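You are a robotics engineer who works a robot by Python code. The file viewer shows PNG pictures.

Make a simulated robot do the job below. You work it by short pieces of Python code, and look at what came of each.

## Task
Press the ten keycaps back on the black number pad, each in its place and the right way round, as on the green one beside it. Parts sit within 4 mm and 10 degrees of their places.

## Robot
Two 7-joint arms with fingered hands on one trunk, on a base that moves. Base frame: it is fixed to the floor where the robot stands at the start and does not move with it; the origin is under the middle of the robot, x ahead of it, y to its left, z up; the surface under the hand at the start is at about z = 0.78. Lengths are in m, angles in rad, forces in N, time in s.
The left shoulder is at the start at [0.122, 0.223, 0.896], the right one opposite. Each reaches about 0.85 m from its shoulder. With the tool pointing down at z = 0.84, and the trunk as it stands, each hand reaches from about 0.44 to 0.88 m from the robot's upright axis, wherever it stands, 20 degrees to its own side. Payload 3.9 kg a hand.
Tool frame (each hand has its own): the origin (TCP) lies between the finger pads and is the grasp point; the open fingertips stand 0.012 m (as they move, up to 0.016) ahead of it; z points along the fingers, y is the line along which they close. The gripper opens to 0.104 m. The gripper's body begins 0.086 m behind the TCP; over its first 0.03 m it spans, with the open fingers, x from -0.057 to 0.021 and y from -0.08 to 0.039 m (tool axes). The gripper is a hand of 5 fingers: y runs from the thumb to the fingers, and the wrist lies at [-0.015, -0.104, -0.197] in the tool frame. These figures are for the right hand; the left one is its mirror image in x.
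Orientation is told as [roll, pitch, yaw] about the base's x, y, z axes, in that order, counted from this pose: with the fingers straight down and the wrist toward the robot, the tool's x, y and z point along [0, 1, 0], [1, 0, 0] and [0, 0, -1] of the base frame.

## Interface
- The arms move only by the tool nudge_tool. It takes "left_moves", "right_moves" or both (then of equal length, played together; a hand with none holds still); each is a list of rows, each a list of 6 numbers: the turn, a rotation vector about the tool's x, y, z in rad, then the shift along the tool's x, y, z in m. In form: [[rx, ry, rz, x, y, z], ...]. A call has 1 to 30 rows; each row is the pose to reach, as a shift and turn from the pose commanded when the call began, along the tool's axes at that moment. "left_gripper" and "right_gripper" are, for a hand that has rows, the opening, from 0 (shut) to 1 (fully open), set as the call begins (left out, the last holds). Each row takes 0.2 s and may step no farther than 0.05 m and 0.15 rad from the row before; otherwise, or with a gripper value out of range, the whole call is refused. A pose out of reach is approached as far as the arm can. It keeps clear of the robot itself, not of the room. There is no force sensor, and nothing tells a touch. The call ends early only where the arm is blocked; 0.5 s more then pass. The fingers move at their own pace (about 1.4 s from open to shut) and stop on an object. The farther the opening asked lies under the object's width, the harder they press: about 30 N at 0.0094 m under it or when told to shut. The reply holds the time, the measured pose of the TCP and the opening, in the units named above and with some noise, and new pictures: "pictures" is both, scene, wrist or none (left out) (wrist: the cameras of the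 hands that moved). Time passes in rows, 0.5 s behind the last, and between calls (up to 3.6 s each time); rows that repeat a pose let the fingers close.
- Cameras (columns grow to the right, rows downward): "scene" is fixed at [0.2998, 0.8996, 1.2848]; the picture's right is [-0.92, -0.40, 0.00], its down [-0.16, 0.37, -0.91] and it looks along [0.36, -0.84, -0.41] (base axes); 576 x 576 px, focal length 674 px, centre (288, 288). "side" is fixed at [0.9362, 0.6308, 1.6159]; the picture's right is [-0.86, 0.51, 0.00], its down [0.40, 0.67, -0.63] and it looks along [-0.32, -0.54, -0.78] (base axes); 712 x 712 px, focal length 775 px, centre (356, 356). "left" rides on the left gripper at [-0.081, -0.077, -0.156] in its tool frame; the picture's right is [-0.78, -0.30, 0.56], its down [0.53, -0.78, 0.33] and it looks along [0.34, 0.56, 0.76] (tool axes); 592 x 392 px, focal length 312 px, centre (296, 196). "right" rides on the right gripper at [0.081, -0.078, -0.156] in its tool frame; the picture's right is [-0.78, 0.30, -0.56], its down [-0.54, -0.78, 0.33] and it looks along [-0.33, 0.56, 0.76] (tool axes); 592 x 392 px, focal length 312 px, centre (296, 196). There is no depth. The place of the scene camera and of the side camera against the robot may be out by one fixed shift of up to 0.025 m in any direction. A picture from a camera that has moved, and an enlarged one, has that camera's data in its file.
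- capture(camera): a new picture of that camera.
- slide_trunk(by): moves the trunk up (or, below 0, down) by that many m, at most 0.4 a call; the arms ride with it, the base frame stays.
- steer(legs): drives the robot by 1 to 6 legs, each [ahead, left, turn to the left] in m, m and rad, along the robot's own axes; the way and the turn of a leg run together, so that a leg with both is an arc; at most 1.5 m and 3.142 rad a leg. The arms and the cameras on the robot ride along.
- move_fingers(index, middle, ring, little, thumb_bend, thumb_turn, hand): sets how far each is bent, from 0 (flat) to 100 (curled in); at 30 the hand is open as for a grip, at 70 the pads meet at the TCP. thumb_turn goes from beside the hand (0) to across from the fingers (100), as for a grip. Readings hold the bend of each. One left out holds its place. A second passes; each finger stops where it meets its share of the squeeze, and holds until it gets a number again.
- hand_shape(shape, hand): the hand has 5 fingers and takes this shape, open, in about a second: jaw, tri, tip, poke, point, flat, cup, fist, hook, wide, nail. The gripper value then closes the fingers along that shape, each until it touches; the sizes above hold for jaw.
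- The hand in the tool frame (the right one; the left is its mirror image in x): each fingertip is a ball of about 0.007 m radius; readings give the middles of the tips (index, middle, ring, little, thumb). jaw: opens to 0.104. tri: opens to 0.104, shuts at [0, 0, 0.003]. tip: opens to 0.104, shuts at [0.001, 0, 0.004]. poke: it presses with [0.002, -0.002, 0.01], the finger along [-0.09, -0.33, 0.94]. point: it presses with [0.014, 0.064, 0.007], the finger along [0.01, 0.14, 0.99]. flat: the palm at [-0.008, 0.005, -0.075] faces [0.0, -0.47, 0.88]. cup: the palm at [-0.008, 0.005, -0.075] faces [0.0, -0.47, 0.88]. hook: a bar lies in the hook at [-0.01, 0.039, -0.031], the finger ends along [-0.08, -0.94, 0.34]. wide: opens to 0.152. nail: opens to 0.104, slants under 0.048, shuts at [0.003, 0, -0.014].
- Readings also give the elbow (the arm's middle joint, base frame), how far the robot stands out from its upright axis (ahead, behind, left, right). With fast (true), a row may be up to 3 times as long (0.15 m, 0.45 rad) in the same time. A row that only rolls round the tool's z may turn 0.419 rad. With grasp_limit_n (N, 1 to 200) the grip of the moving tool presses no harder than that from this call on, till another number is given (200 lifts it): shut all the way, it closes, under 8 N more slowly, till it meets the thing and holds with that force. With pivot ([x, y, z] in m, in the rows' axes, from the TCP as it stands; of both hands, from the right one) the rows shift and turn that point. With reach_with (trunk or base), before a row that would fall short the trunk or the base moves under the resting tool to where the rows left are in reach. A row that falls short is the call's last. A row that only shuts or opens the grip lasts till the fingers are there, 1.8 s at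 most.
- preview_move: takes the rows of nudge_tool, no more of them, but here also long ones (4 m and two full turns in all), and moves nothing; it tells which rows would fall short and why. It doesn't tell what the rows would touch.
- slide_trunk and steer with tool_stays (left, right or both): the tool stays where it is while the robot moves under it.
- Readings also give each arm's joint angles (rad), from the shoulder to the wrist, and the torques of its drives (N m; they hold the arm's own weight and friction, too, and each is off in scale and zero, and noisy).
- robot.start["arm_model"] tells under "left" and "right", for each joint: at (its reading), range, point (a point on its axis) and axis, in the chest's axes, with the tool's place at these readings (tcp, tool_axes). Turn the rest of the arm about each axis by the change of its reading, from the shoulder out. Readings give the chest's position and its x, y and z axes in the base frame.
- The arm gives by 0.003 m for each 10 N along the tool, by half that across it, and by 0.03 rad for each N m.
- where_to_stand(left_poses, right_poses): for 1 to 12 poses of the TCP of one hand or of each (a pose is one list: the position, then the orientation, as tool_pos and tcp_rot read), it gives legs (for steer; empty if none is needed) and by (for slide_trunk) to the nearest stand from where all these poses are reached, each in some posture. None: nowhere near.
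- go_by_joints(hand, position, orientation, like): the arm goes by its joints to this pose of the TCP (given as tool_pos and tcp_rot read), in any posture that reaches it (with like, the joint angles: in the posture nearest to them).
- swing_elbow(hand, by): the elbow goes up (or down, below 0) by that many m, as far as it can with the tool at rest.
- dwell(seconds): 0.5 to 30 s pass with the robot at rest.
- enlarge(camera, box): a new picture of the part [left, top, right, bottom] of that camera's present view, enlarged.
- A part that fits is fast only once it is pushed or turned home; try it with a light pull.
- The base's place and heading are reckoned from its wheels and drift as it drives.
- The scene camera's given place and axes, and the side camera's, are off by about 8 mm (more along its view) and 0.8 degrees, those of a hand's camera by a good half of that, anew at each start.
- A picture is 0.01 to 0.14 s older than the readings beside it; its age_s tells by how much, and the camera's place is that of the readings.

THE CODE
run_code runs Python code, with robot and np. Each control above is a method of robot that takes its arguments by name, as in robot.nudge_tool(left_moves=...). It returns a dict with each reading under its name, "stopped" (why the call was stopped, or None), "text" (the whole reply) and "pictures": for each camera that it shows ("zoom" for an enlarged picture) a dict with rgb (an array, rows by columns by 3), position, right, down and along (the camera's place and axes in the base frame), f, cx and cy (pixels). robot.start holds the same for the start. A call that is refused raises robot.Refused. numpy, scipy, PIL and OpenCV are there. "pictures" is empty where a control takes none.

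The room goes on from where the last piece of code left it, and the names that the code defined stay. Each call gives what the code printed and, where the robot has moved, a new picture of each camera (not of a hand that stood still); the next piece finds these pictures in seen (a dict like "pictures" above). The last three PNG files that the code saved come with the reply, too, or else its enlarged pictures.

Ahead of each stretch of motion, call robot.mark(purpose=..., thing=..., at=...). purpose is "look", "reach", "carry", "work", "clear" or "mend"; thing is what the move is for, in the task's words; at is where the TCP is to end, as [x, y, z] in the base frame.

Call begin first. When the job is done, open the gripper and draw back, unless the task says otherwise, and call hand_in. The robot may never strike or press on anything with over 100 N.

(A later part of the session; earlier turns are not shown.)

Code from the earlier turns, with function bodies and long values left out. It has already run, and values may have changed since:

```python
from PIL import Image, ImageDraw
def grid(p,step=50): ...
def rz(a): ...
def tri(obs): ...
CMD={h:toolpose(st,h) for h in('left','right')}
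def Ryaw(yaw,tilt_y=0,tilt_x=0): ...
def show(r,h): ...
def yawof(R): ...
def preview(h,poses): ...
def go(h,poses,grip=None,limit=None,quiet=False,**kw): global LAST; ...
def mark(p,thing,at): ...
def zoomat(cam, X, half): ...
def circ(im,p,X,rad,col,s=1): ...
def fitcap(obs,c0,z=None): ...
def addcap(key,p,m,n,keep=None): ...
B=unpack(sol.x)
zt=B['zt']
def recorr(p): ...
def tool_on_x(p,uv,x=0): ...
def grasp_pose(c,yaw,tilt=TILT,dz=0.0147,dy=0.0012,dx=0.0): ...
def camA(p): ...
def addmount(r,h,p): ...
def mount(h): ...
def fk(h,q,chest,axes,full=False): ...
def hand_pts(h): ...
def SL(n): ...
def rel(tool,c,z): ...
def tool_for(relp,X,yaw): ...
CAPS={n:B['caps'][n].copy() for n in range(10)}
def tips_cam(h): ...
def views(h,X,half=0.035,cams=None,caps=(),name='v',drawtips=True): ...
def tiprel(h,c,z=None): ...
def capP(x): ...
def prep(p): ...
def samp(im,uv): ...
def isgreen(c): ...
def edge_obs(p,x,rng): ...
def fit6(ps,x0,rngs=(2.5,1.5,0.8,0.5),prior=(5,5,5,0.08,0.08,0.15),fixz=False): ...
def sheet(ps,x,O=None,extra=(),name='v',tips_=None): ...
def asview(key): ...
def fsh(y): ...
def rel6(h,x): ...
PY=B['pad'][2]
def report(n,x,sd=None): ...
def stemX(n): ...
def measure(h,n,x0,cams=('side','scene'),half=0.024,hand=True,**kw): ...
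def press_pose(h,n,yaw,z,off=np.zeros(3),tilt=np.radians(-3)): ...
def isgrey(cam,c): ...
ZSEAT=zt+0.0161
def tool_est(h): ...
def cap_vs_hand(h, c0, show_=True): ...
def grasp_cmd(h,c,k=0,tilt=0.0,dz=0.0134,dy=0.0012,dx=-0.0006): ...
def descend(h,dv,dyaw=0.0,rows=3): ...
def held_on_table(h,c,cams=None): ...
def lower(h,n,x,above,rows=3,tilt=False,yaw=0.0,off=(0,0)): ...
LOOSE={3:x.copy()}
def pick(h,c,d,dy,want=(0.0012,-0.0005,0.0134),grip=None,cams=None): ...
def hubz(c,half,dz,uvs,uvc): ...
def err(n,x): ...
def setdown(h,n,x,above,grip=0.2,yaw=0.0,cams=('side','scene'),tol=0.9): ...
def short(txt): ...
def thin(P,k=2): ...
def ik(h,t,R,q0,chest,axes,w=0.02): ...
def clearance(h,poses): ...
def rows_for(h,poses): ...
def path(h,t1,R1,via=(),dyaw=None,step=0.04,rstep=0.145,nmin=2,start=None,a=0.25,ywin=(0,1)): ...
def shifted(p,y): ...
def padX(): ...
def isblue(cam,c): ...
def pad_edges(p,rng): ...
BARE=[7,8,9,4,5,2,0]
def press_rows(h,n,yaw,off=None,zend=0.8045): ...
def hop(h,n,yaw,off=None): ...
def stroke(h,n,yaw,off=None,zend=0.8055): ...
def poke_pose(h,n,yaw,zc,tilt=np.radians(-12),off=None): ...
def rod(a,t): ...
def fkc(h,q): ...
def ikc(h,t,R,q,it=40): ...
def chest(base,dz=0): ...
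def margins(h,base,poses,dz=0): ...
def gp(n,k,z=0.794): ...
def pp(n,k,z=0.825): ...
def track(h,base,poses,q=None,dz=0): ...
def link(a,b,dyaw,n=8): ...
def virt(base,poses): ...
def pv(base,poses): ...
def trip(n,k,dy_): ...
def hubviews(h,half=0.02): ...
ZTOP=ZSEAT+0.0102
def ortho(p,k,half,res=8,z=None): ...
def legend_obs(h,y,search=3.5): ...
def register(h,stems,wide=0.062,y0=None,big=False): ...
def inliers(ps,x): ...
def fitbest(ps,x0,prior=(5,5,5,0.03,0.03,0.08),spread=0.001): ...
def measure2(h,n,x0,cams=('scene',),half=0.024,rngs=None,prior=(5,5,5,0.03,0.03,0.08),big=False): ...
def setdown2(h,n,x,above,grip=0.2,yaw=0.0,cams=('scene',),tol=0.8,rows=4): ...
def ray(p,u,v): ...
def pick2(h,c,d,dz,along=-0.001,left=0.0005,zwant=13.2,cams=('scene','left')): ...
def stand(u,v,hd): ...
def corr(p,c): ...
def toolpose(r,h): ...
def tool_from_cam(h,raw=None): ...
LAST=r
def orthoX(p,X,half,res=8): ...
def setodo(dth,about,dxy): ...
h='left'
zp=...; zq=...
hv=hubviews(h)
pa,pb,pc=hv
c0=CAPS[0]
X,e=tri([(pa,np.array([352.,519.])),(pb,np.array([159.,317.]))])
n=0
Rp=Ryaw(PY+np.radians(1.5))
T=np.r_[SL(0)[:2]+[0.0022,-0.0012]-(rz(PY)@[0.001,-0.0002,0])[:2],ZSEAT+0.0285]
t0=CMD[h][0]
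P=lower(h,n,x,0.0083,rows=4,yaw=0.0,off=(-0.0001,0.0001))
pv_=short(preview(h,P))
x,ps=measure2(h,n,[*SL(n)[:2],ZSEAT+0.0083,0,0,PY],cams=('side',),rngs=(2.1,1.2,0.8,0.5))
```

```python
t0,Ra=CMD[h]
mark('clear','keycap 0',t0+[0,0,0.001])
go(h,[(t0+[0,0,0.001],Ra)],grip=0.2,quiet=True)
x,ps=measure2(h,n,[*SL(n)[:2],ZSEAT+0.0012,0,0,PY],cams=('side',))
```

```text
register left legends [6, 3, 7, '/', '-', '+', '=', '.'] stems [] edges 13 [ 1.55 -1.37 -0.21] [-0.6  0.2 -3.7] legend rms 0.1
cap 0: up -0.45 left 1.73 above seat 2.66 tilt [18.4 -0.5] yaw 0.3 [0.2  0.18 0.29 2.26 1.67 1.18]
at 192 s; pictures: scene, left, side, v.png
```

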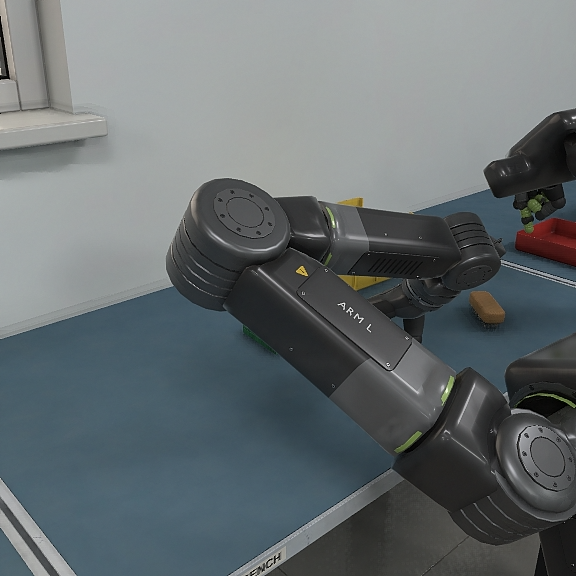

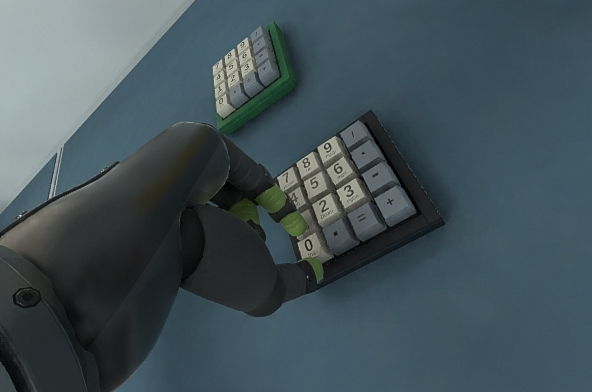

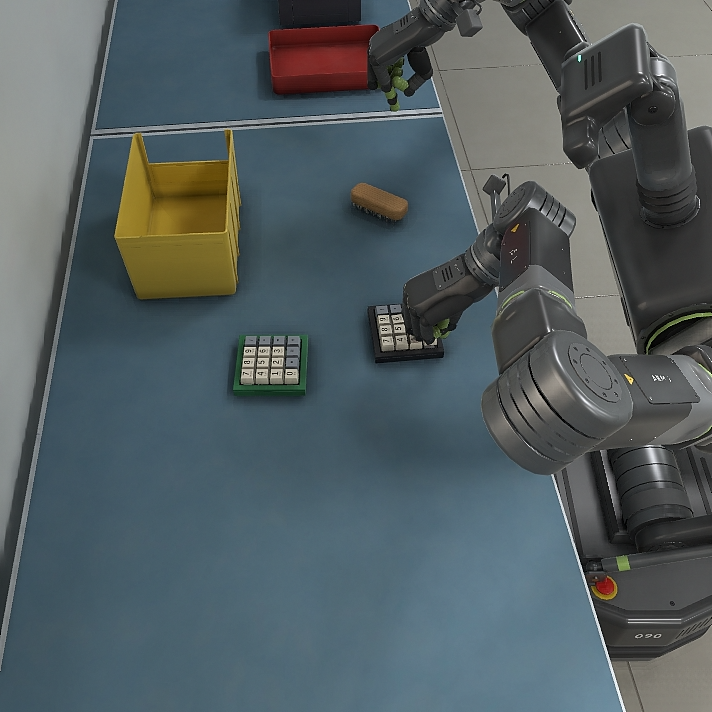

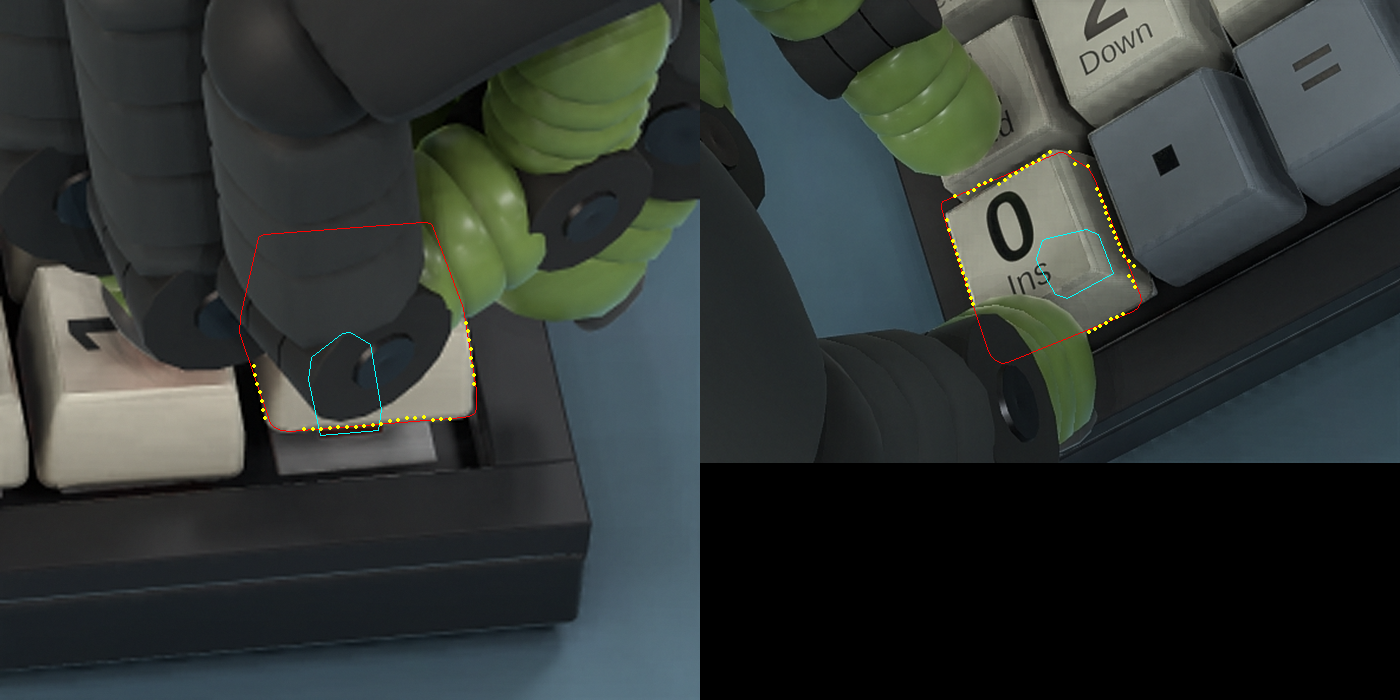

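```python
x,ps=measure2(h,n,[*SL(n)[:2],ZSEAT+0.004,0,0,PY],cams=('side',))
y=register(h,[])
pz=zoomat(h,SL(0)+[0,0,ZSEAT+0.006],0.02); pq=zoomat('side',SL(0)+[0,0,ZSEAT+0.004],0.03)
M=Image.new('RGB',(712+1075,712)); M.paste(Image.fromarray(pq['rgb']),(0,0)); M.paste(Image.fromarray(pz['rgb']).resize((1075,712),Image.LANCZOS),(712,0)); M.save('a1.png')
```

```text
register left legends [6, 3, 7, '/', '-', '+', '=', '.'] stems [] edges 13 [ 1.56 -1.35 -0.22] [-0.7  0.2 -3.7] legend rms 0.1
cap 0: up -0.44 left 1.71 above seat 2.68 tilt [18.3 -0.5] yaw 0.3 [0.2  0.18 0.29 2.27 1.72 1.2 ]
register left legends [6, 3, 7, '/', '-', '+', '=', '.'] stems [] edges 13 [ 1.56 -1.36 -0.2 ] [-0.7  0.2 -3.7] legend rms 0.1
at 192 s; pictures: v.png, a1.png
```

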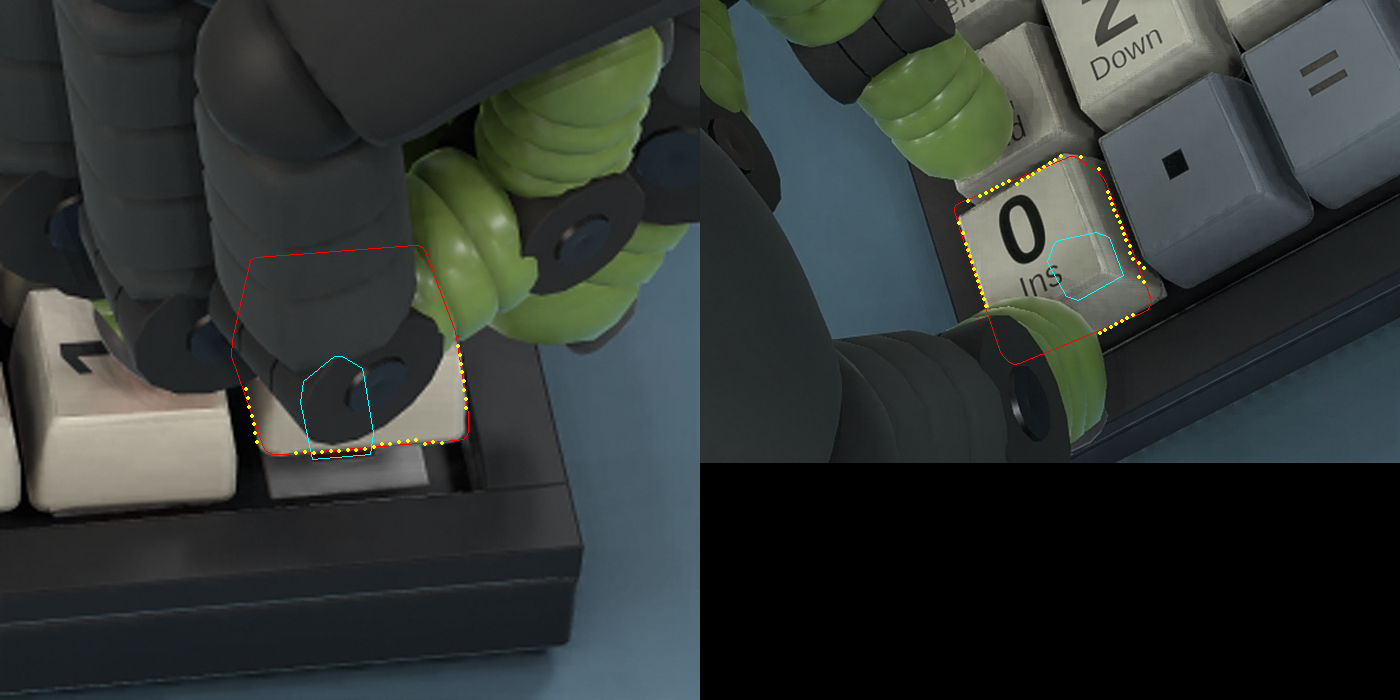

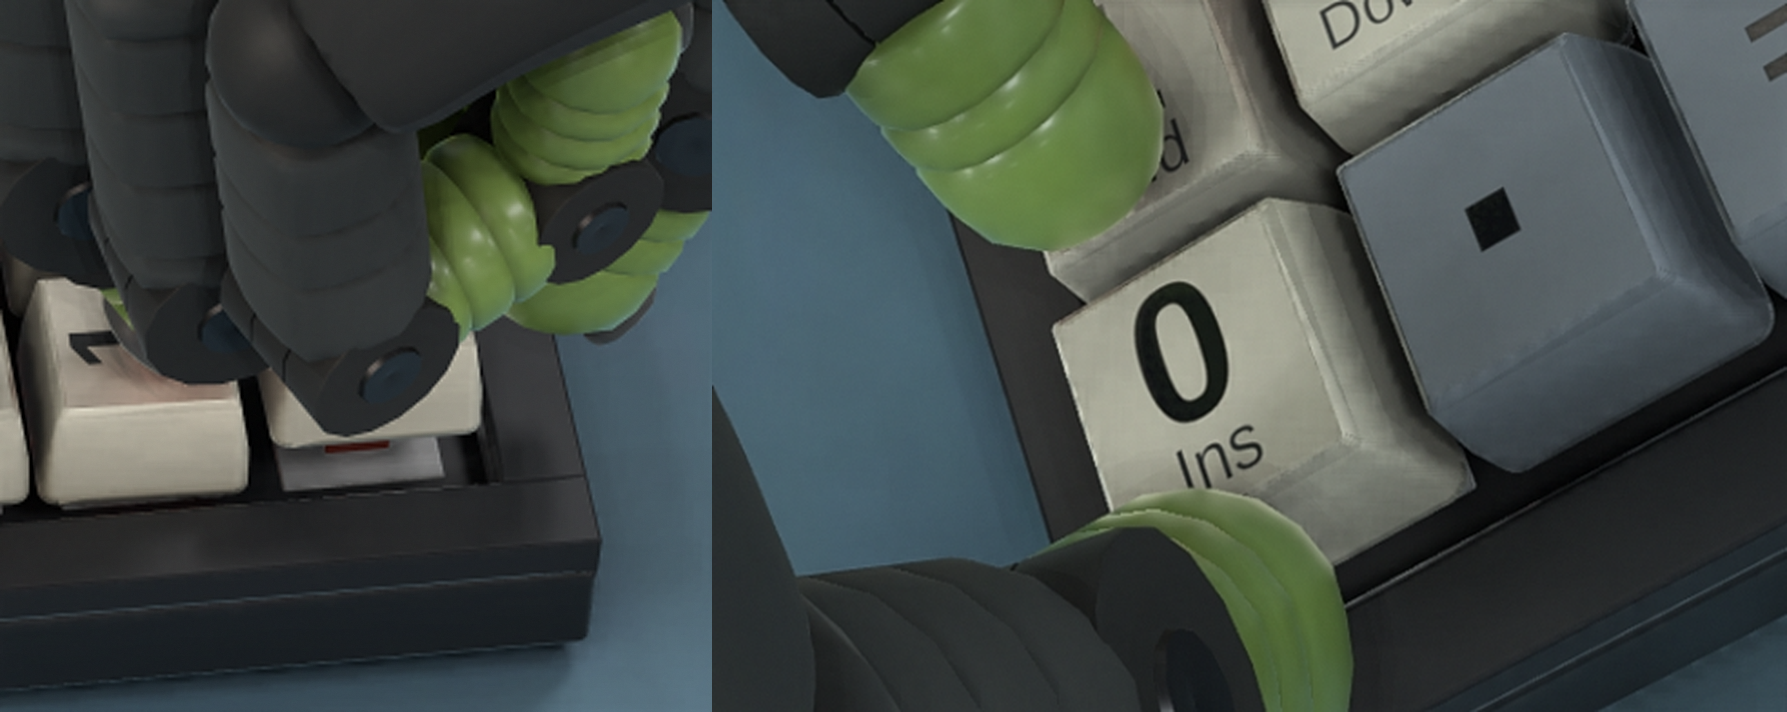

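```python
BARE.remove(0); LOOSE[0]=x.copy()
YP=PY-np.radians(45); OFFL=np.array([0.0025,0.0002,-0.0022])
Th,Rh=poke_pose(h,9,YP,0.8305,off=OFFL)
t0=CMD[h][0]
P=path(h,Th,Rh,via=[t0+[0,0,0.025],Th+[0,0,0.01]],step=0.02,a=0.2,ywin=(0.12,1))
for t,R in P: print(t.round(4),round(np.degrees(yawof(R)),1))
Pall=P+[poke_pose(h,k,YP,z,off=OFFL) for k in(9,8,5,2,0) for z in(0.8225,0.8055)]
pv_=short(preview(h,Pall)); print(pv_); assert 'every row' in pv_
mark('reach','keycap 9',Th)
go(h,P,quiet=True)
LAST=robot.hand_shape(shape='poke',hand=h); show(LAST,h)
zp=zoomat('side',[*B['pad'][:2],zt+0.02],0.05); zq=zoomat('scene',[*B['pad'][:2],zt+0.02],0.05)
M=Image.new('RGB',(712+576,712)); M.paste(Image.fromarray(zp['rgb']),(0,0)); M.paste(Image.fromarray(zq['rgb']),(712,0)); M.save('a1.png')
x,ps=measure2(h,0,LOOSE[0],cams=('side',),prior=(5,5,5,0.3,0.3,0.1))
```

```text
[0.5057 0.0825 0.819 ] -23.7
[0.5076 0.0795 0.8257] -25.6
[0.5127 0.0716 0.8321] -31.8
[0.5186 0.0624 0.8356] -39.1
[0.5248 0.0528 0.8373] -46.3
[0.531  0.0431 0.8377] -53.5
[0.5372 0.0336 0.8364] -60.8
[0.541  0.0277 0.8336] -67.2
[0.5416 0.0267 0.8315] -69.5
left hand would fall short: row 19 (row 19: joint 4 at its end (1 is at the shoulder); short by 0.017 m and 0.0 rad; the last pose is in reach with the trunk moved by -0.05 m; with reach_with the robot looks for a place from which
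Traceback (most recent call last):
  File "code125", line 8, in <module>
    pv_=short(preview(h,Pall)); print(pv_); assert 'every row' in pv_
                                                   ^^^^^^^^^^^^^^^^^^
AssertionError
at 192 s; pictures: scene, side
```

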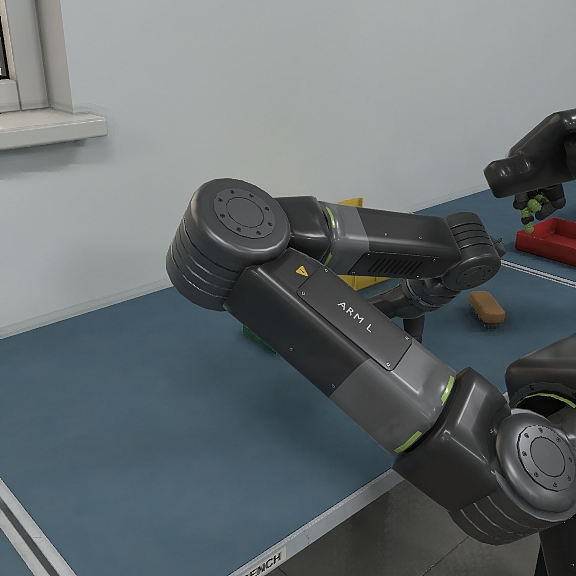

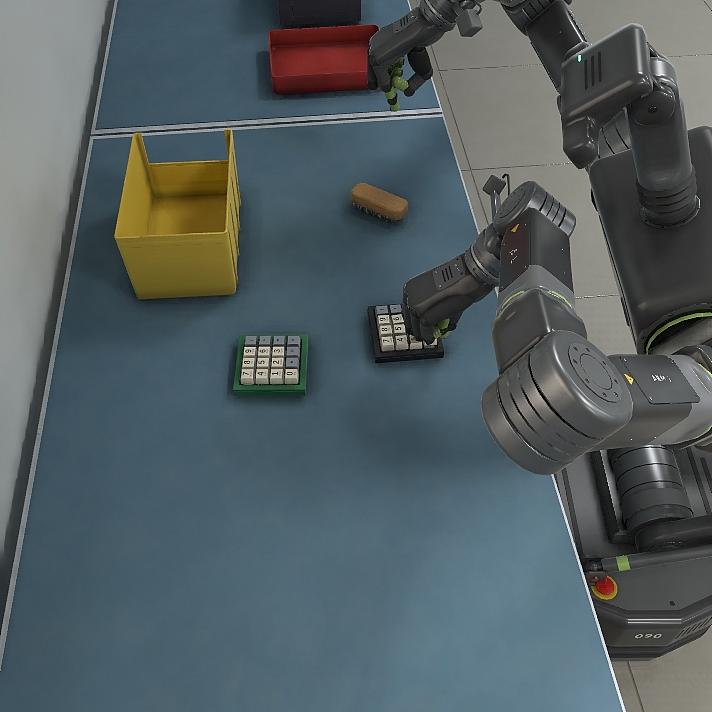

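```python
for dy_ in(-45,-60,-75,-90):
    out=[]
    for tl in(-12,-8,-4):
        Y=PY+np.radians(dy_)
        Ps=[(CMD[h][0]+[0,0,0.02],CMD[h][1])]+[poke_pose(h,k,Y,z,tilt=np.radians(tl),off=OFFL) for k in(9,8,5,2,0) for z in(0.8225,0.8045)]
        t_,R_=Ps[-1]; Ps.append((t_+rz(PY)@[-0.003,0.007,0],R_))
        s=preview(h,Ps).split('\n')[0]; out.append('ok' if 'every row' in s else s[27:60])
    print(dy_,out)
```

```text
-45 [' row 11, 12 (row 11: joint 4 at i', 'ok', 'ok']
-60 ['ok', 'ok', 'ok']
-75 ['ok', 'ok', 'ok']
-90 ['ok', 'ok', 'ok']
at 192 s; pictures: scene, side
```

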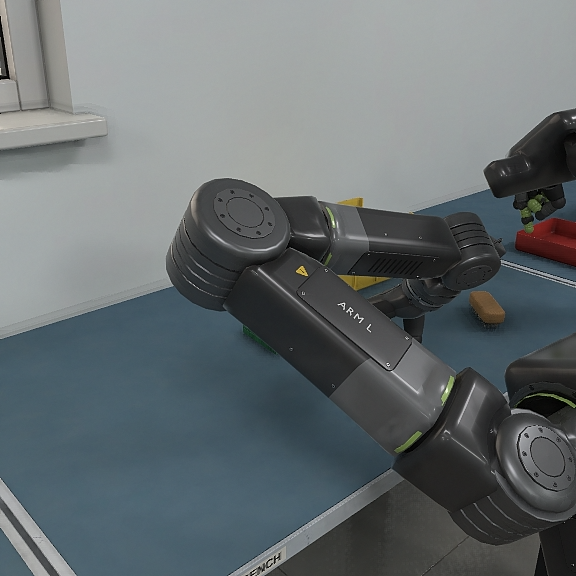

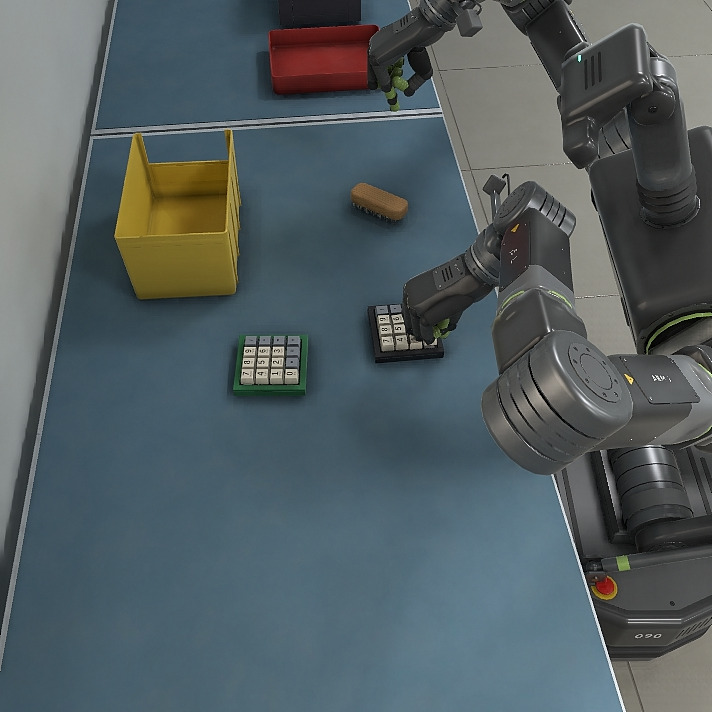

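```python
YP=PY-np.radians(60)
Th,Rh=poke_pose(h,9,YP,0.8305,off=OFFL)
t0=CMD[h][0]
P=path(h,Th,Rh,via=[t0+[0,0,0.025],Th+[0,0,0.01]],step=0.02,a=0.2,ywin=(0.12,1))
Pall=P+[poke_pose(h,k,YP,z,off=OFFL) for k in(9,8,5,2,0) for z in(0.8225,0.8055)]
pv_=short(preview(h,Pall)); print(len(P),pv_); assert 'every row' in pv_
mark('reach','keycap 9',Th)
go(h,P,quiet=True)
LAST=robot.hand_shape(shape='poke',hand=h); show(LAST,h)
zp=zoomat('side',[*B['pad'][:2],zt+0.02],0.05); zq=zoomat('scene',[*B['pad'][:2],zt+0.02],0.05)
M=Image.new('RGB',(712+576,712)); M.paste(Image.fromarray(zp['rgb']),(0,0)); M.paste(Image.fromarray(zq['rgb']),(712,0)); M.save('a1.png')
x,ps=measure2(h,0,LOOSE[0],cams=('side',),prior=(5,5,5,0.3,0.3,0.1))
```

```text
11 every row is in reach
t 196.2 stopped None pos [0.5416, 0.0292, 0.8342] rot [-0.002, -0.21, -1.471] gap 0.0
 cmd [0.5423 0.0261 0.8315] [ 0.     -0.2094 -1.4747]
 bend [68.0, 90.0, 92.0, 93.0, 100.0, 95.0] tips [-0.0018, 0.0064, 0.0036] [-0.0098, 0.0008, -0.0391]
 q [2.332, 0.841, -1.583, 2.211, 1.491, -0.869, 0.576] tau [10.91, -0.19, 6.35, -2.57, -0.51, 0.57, 0.05] elbow [0.6192, 0.4668, 0.9798]
register left legends [6, 3, 1, 4, 7, '/', '*', '-', '+', '=', '.'] stems [] edges 39 [-1.36 -2.63 -0.55] [-0.5 -3.1 -2.7] legend rms 0.07
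cap 0: up -0.28 left -0.08 above seat 0.66 tilt [1.7 0. ] yaw 0.7 [0.11 0.09 0.13 0.82 1.09 0.54]
at 196 s; pictures: scene, left, side, a1.png, v.png
```

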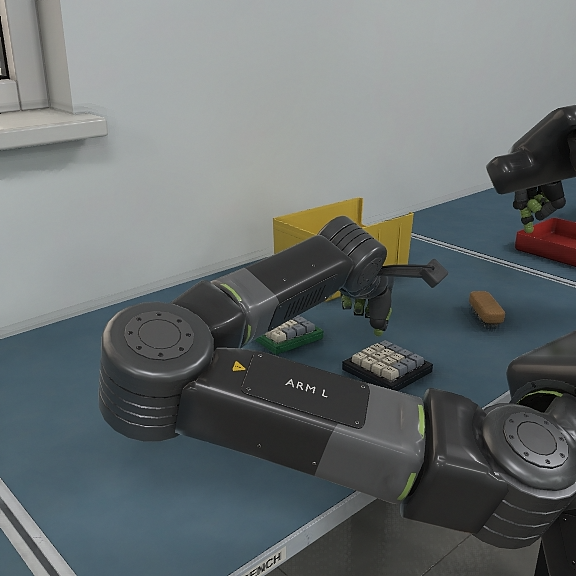

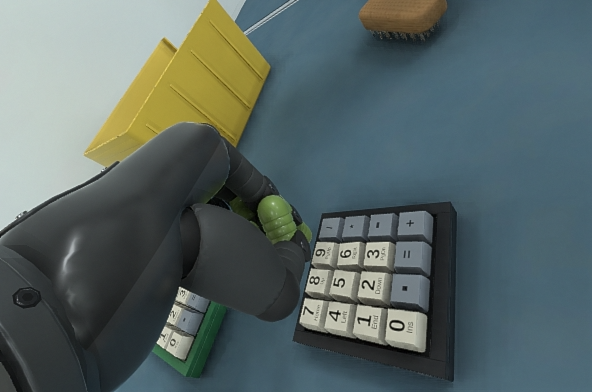

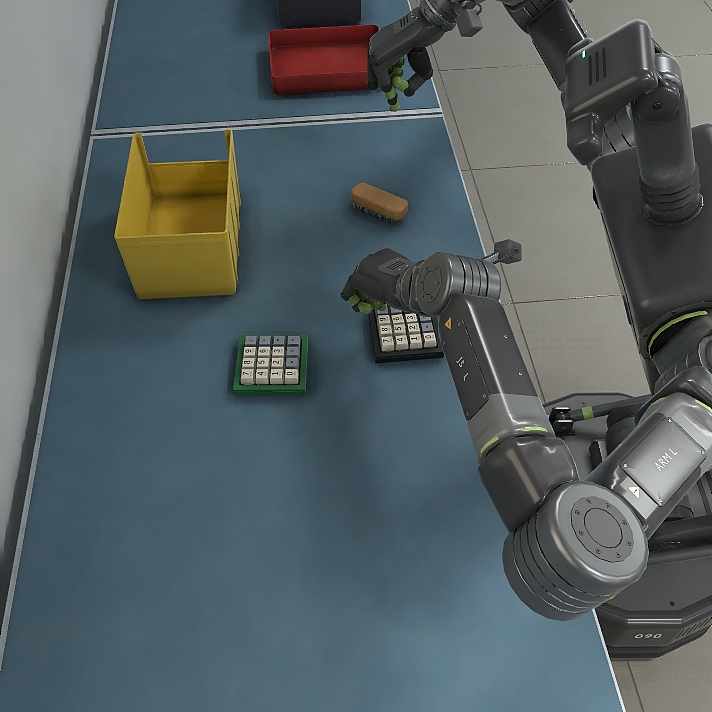

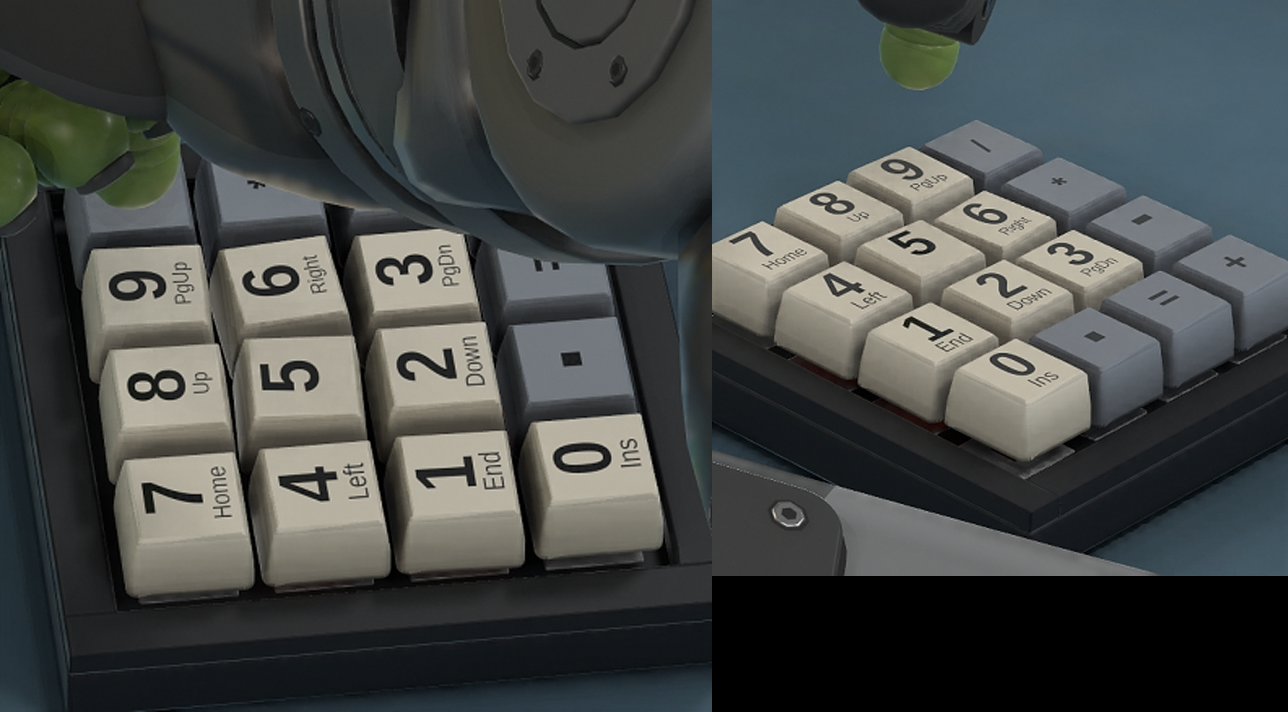

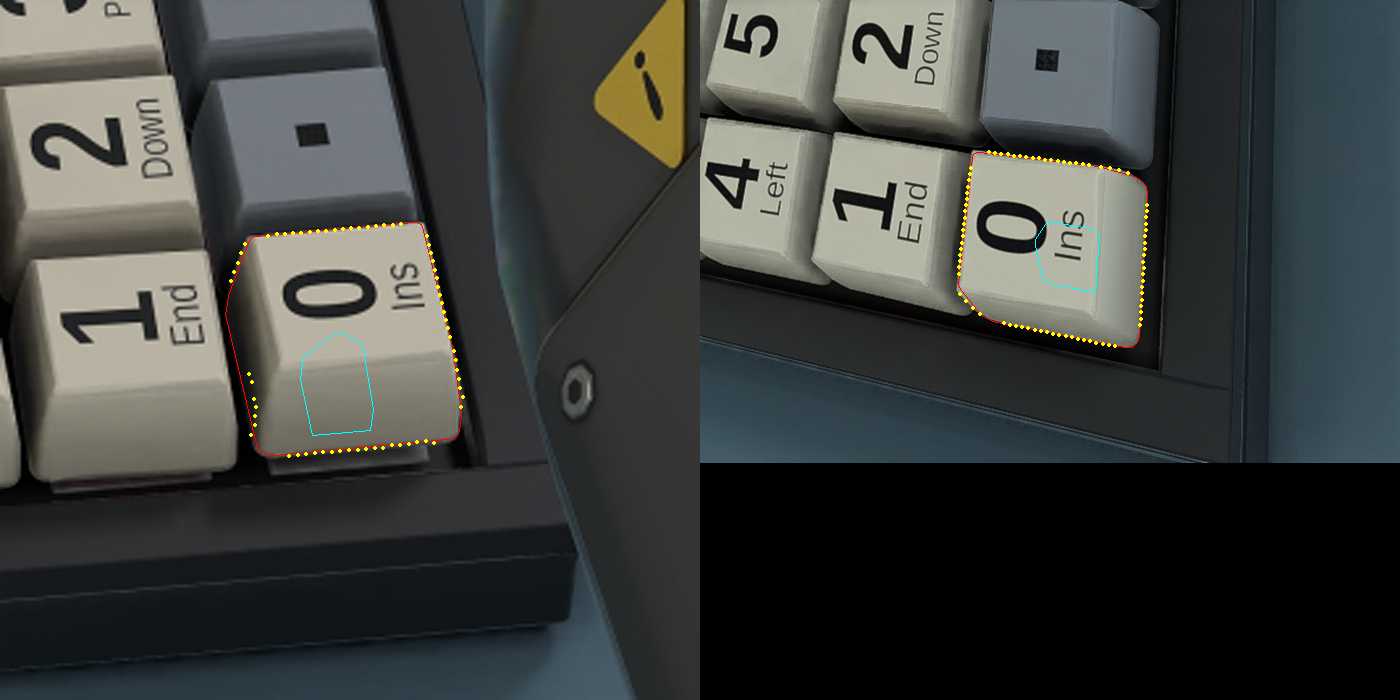

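```python
LOOSE[0]=x.copy()
P=[poke_pose(h,9,YP,z,off=OFFL) for z in(0.8255,0.8215,0.8200)]
mark('reach','keycap 9',P[-1][0])
go(h,P)
def ballviews(n,z=0.82):
    X=np.r_[SL(n)[:2],z]; ps=[zoomat(cam,X-[0,0,0.004],0.024) for cam in('side','scene',h)]
    M=Image.new('RGB',(1900,712))
    for p,x_ in zip(ps,(0,715,1295)):
        im=grid(p); circ(im,p,X,0.007,(255,0,255),1.0); M.paste(im,(x_,0))
    M.save('a1.png'); return ps
bv=ballviews(9)
```

```text
t 197.0 stopped None pos [0.5402, 0.0307, 0.8232] rot [0.0, -0.208, -1.471] gap 0.0
 cmd [0.5423 0.0261 0.821 ] [ 0.     -0.2094 -1.4747]
 bend [71.0, 93.0, 95.0, 96.0, 100.0, 100.0] tips [-0.0021, -0.0002, 0.003] [-0.005, -0.0033, -0.0412]
 q [2.311, 0.845, -1.593, 2.222, 1.454, -0.857, 0.588] tau [10.71, 0.07, 6.03, -1.85, -0.59, 0.76, 0.09] elbow [0.6201, 0.465, 0.9741]
at 197 s; pictures: scene, left, side, a1.png
```

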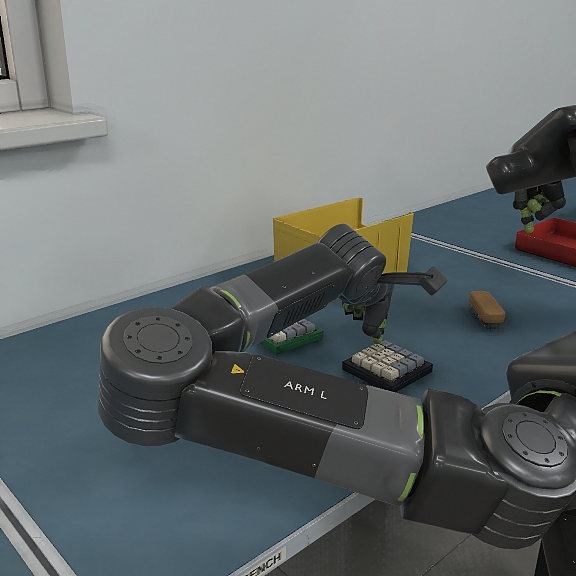

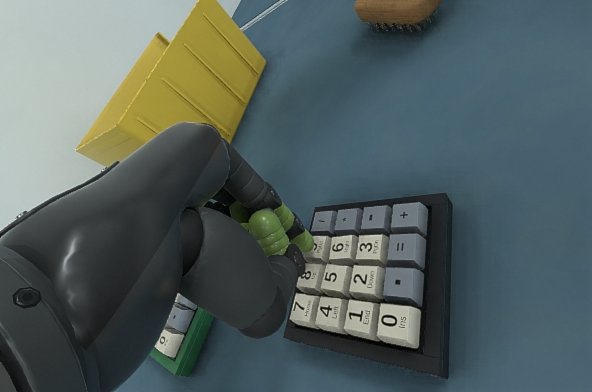

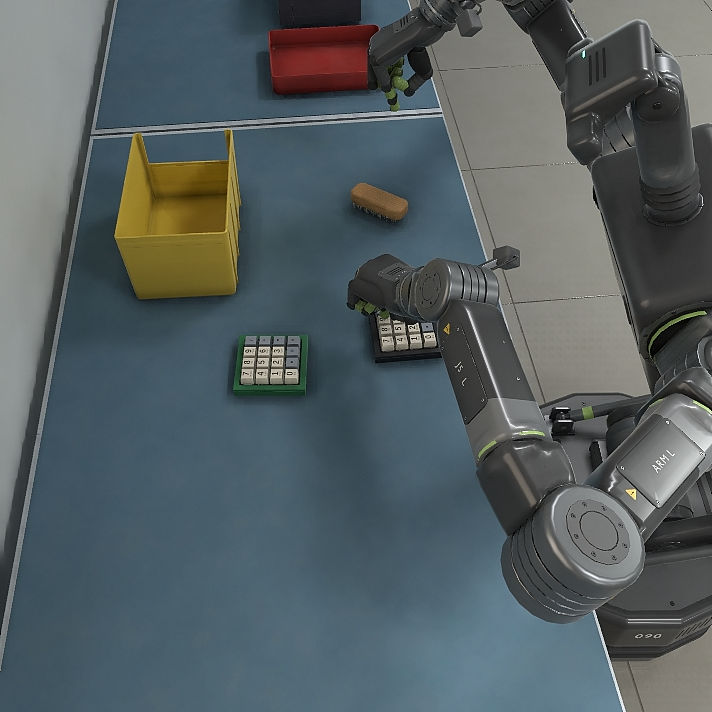

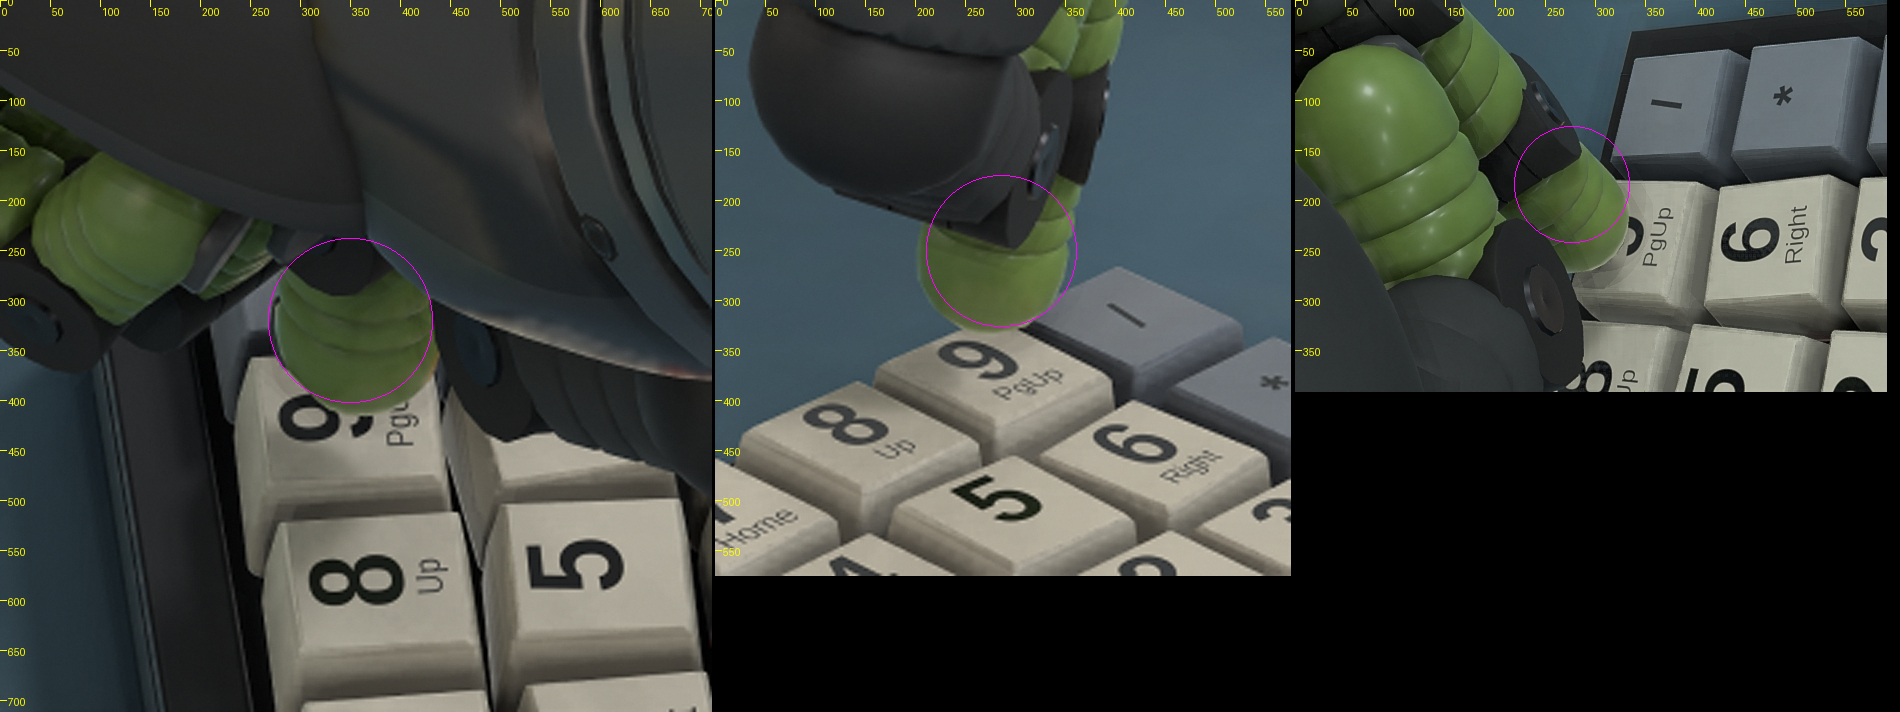

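```python
X,e=tri([(bv[0],np.array([358.,331.])),(bv[1],np.array([279.,257.]))]); dB=X-np.r_[SL(9)[:2],0.82]; print((dB@rz(PY)*1000).round(2),e)
OFFL=OFFL-dB*[1,1,0.5]
def legend_heights(keys,cams=('side','scene')):
    # legend place in each fixed camera against the seated plane -> offsets
    out={}
    for k in keys:
        out[k]=[ortho(zoomat(cam,SL(k)+[0,0,ZTOP],0.045),k,8) for cam in cams]
    return out
PRE=legend_heights([9,8,5,2,0,1,4,3])
S=[poke_pose(h,9,YP,z,off=OFFL) for z in(0.8165,0.812,0.808,0.8055)]
mark('work','keycap 9',S[-1][0])
r=go(h,S)
bv=ballviews(9,0.81); Image.open('a1.png').save('a2.png')
P=hop(h,8,YP,off=OFFL); print(np.array([t for t,R in P]).round(4))
mark('reach','keycap 8',P[-1][0])
go(h,P)
bv=ballviews(8,0.8225)
```

```text
[-0.45  1.47  0.13] [[-0.3, 1.1], [0.8, -0.7]]
t 198.1 stopped None pos [0.5402, 0.0279, 0.8131] rot [-0.001, -0.217, -1.469] gap 0.0
 cmd [0.5421 0.0246 0.8064] [ 0.     -0.2094 -1.4747]
 bend [71.0, 93.0, 95.0, 96.0, 100.0, 100.0] tips [-0.0021, -0.0002, 0.003] [-0.005, -0.0033, -0.0412]
 q [2.307, 0.841, -1.627, 2.231, 1.41, -0.826, 0.613] tau [7.14, -0.56, 2.9, -0.81, -0.1, -0.36, -0.04] elbow [0.6191, 0.4629, 0.9726]
[[0.5421 0.0246 0.8135]
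 [0.5449 0.0307 0.8262]
 [0.55   0.0419 0.8234]]
t 199.2 stopped None pos [0.5476, 0.0454, 0.8239] rot [-0.004, -0.212, -1.47] gap 0.0
 cmd [0.55   0.0419 0.8234] [-0.     -0.2094 -1.4747]
 bend [71.0, 93.0, 95.0, 96.0, 100.0, 100.0] tips [-0.0015, 0.001, 0.003] [-0.005, -0.0033, -0.0412]
 q [2.327, 0.902, -1.597, 2.234, 1.504, -0.853, 0.529] tau [10.57, -1.16, 6.29, -2.54, -0.42, 0.65, 0.1] elbow [0.6127, 0.4874, 0.9748]
at 199 s; pictures: scene, left, side, a2.png, a1.png
```

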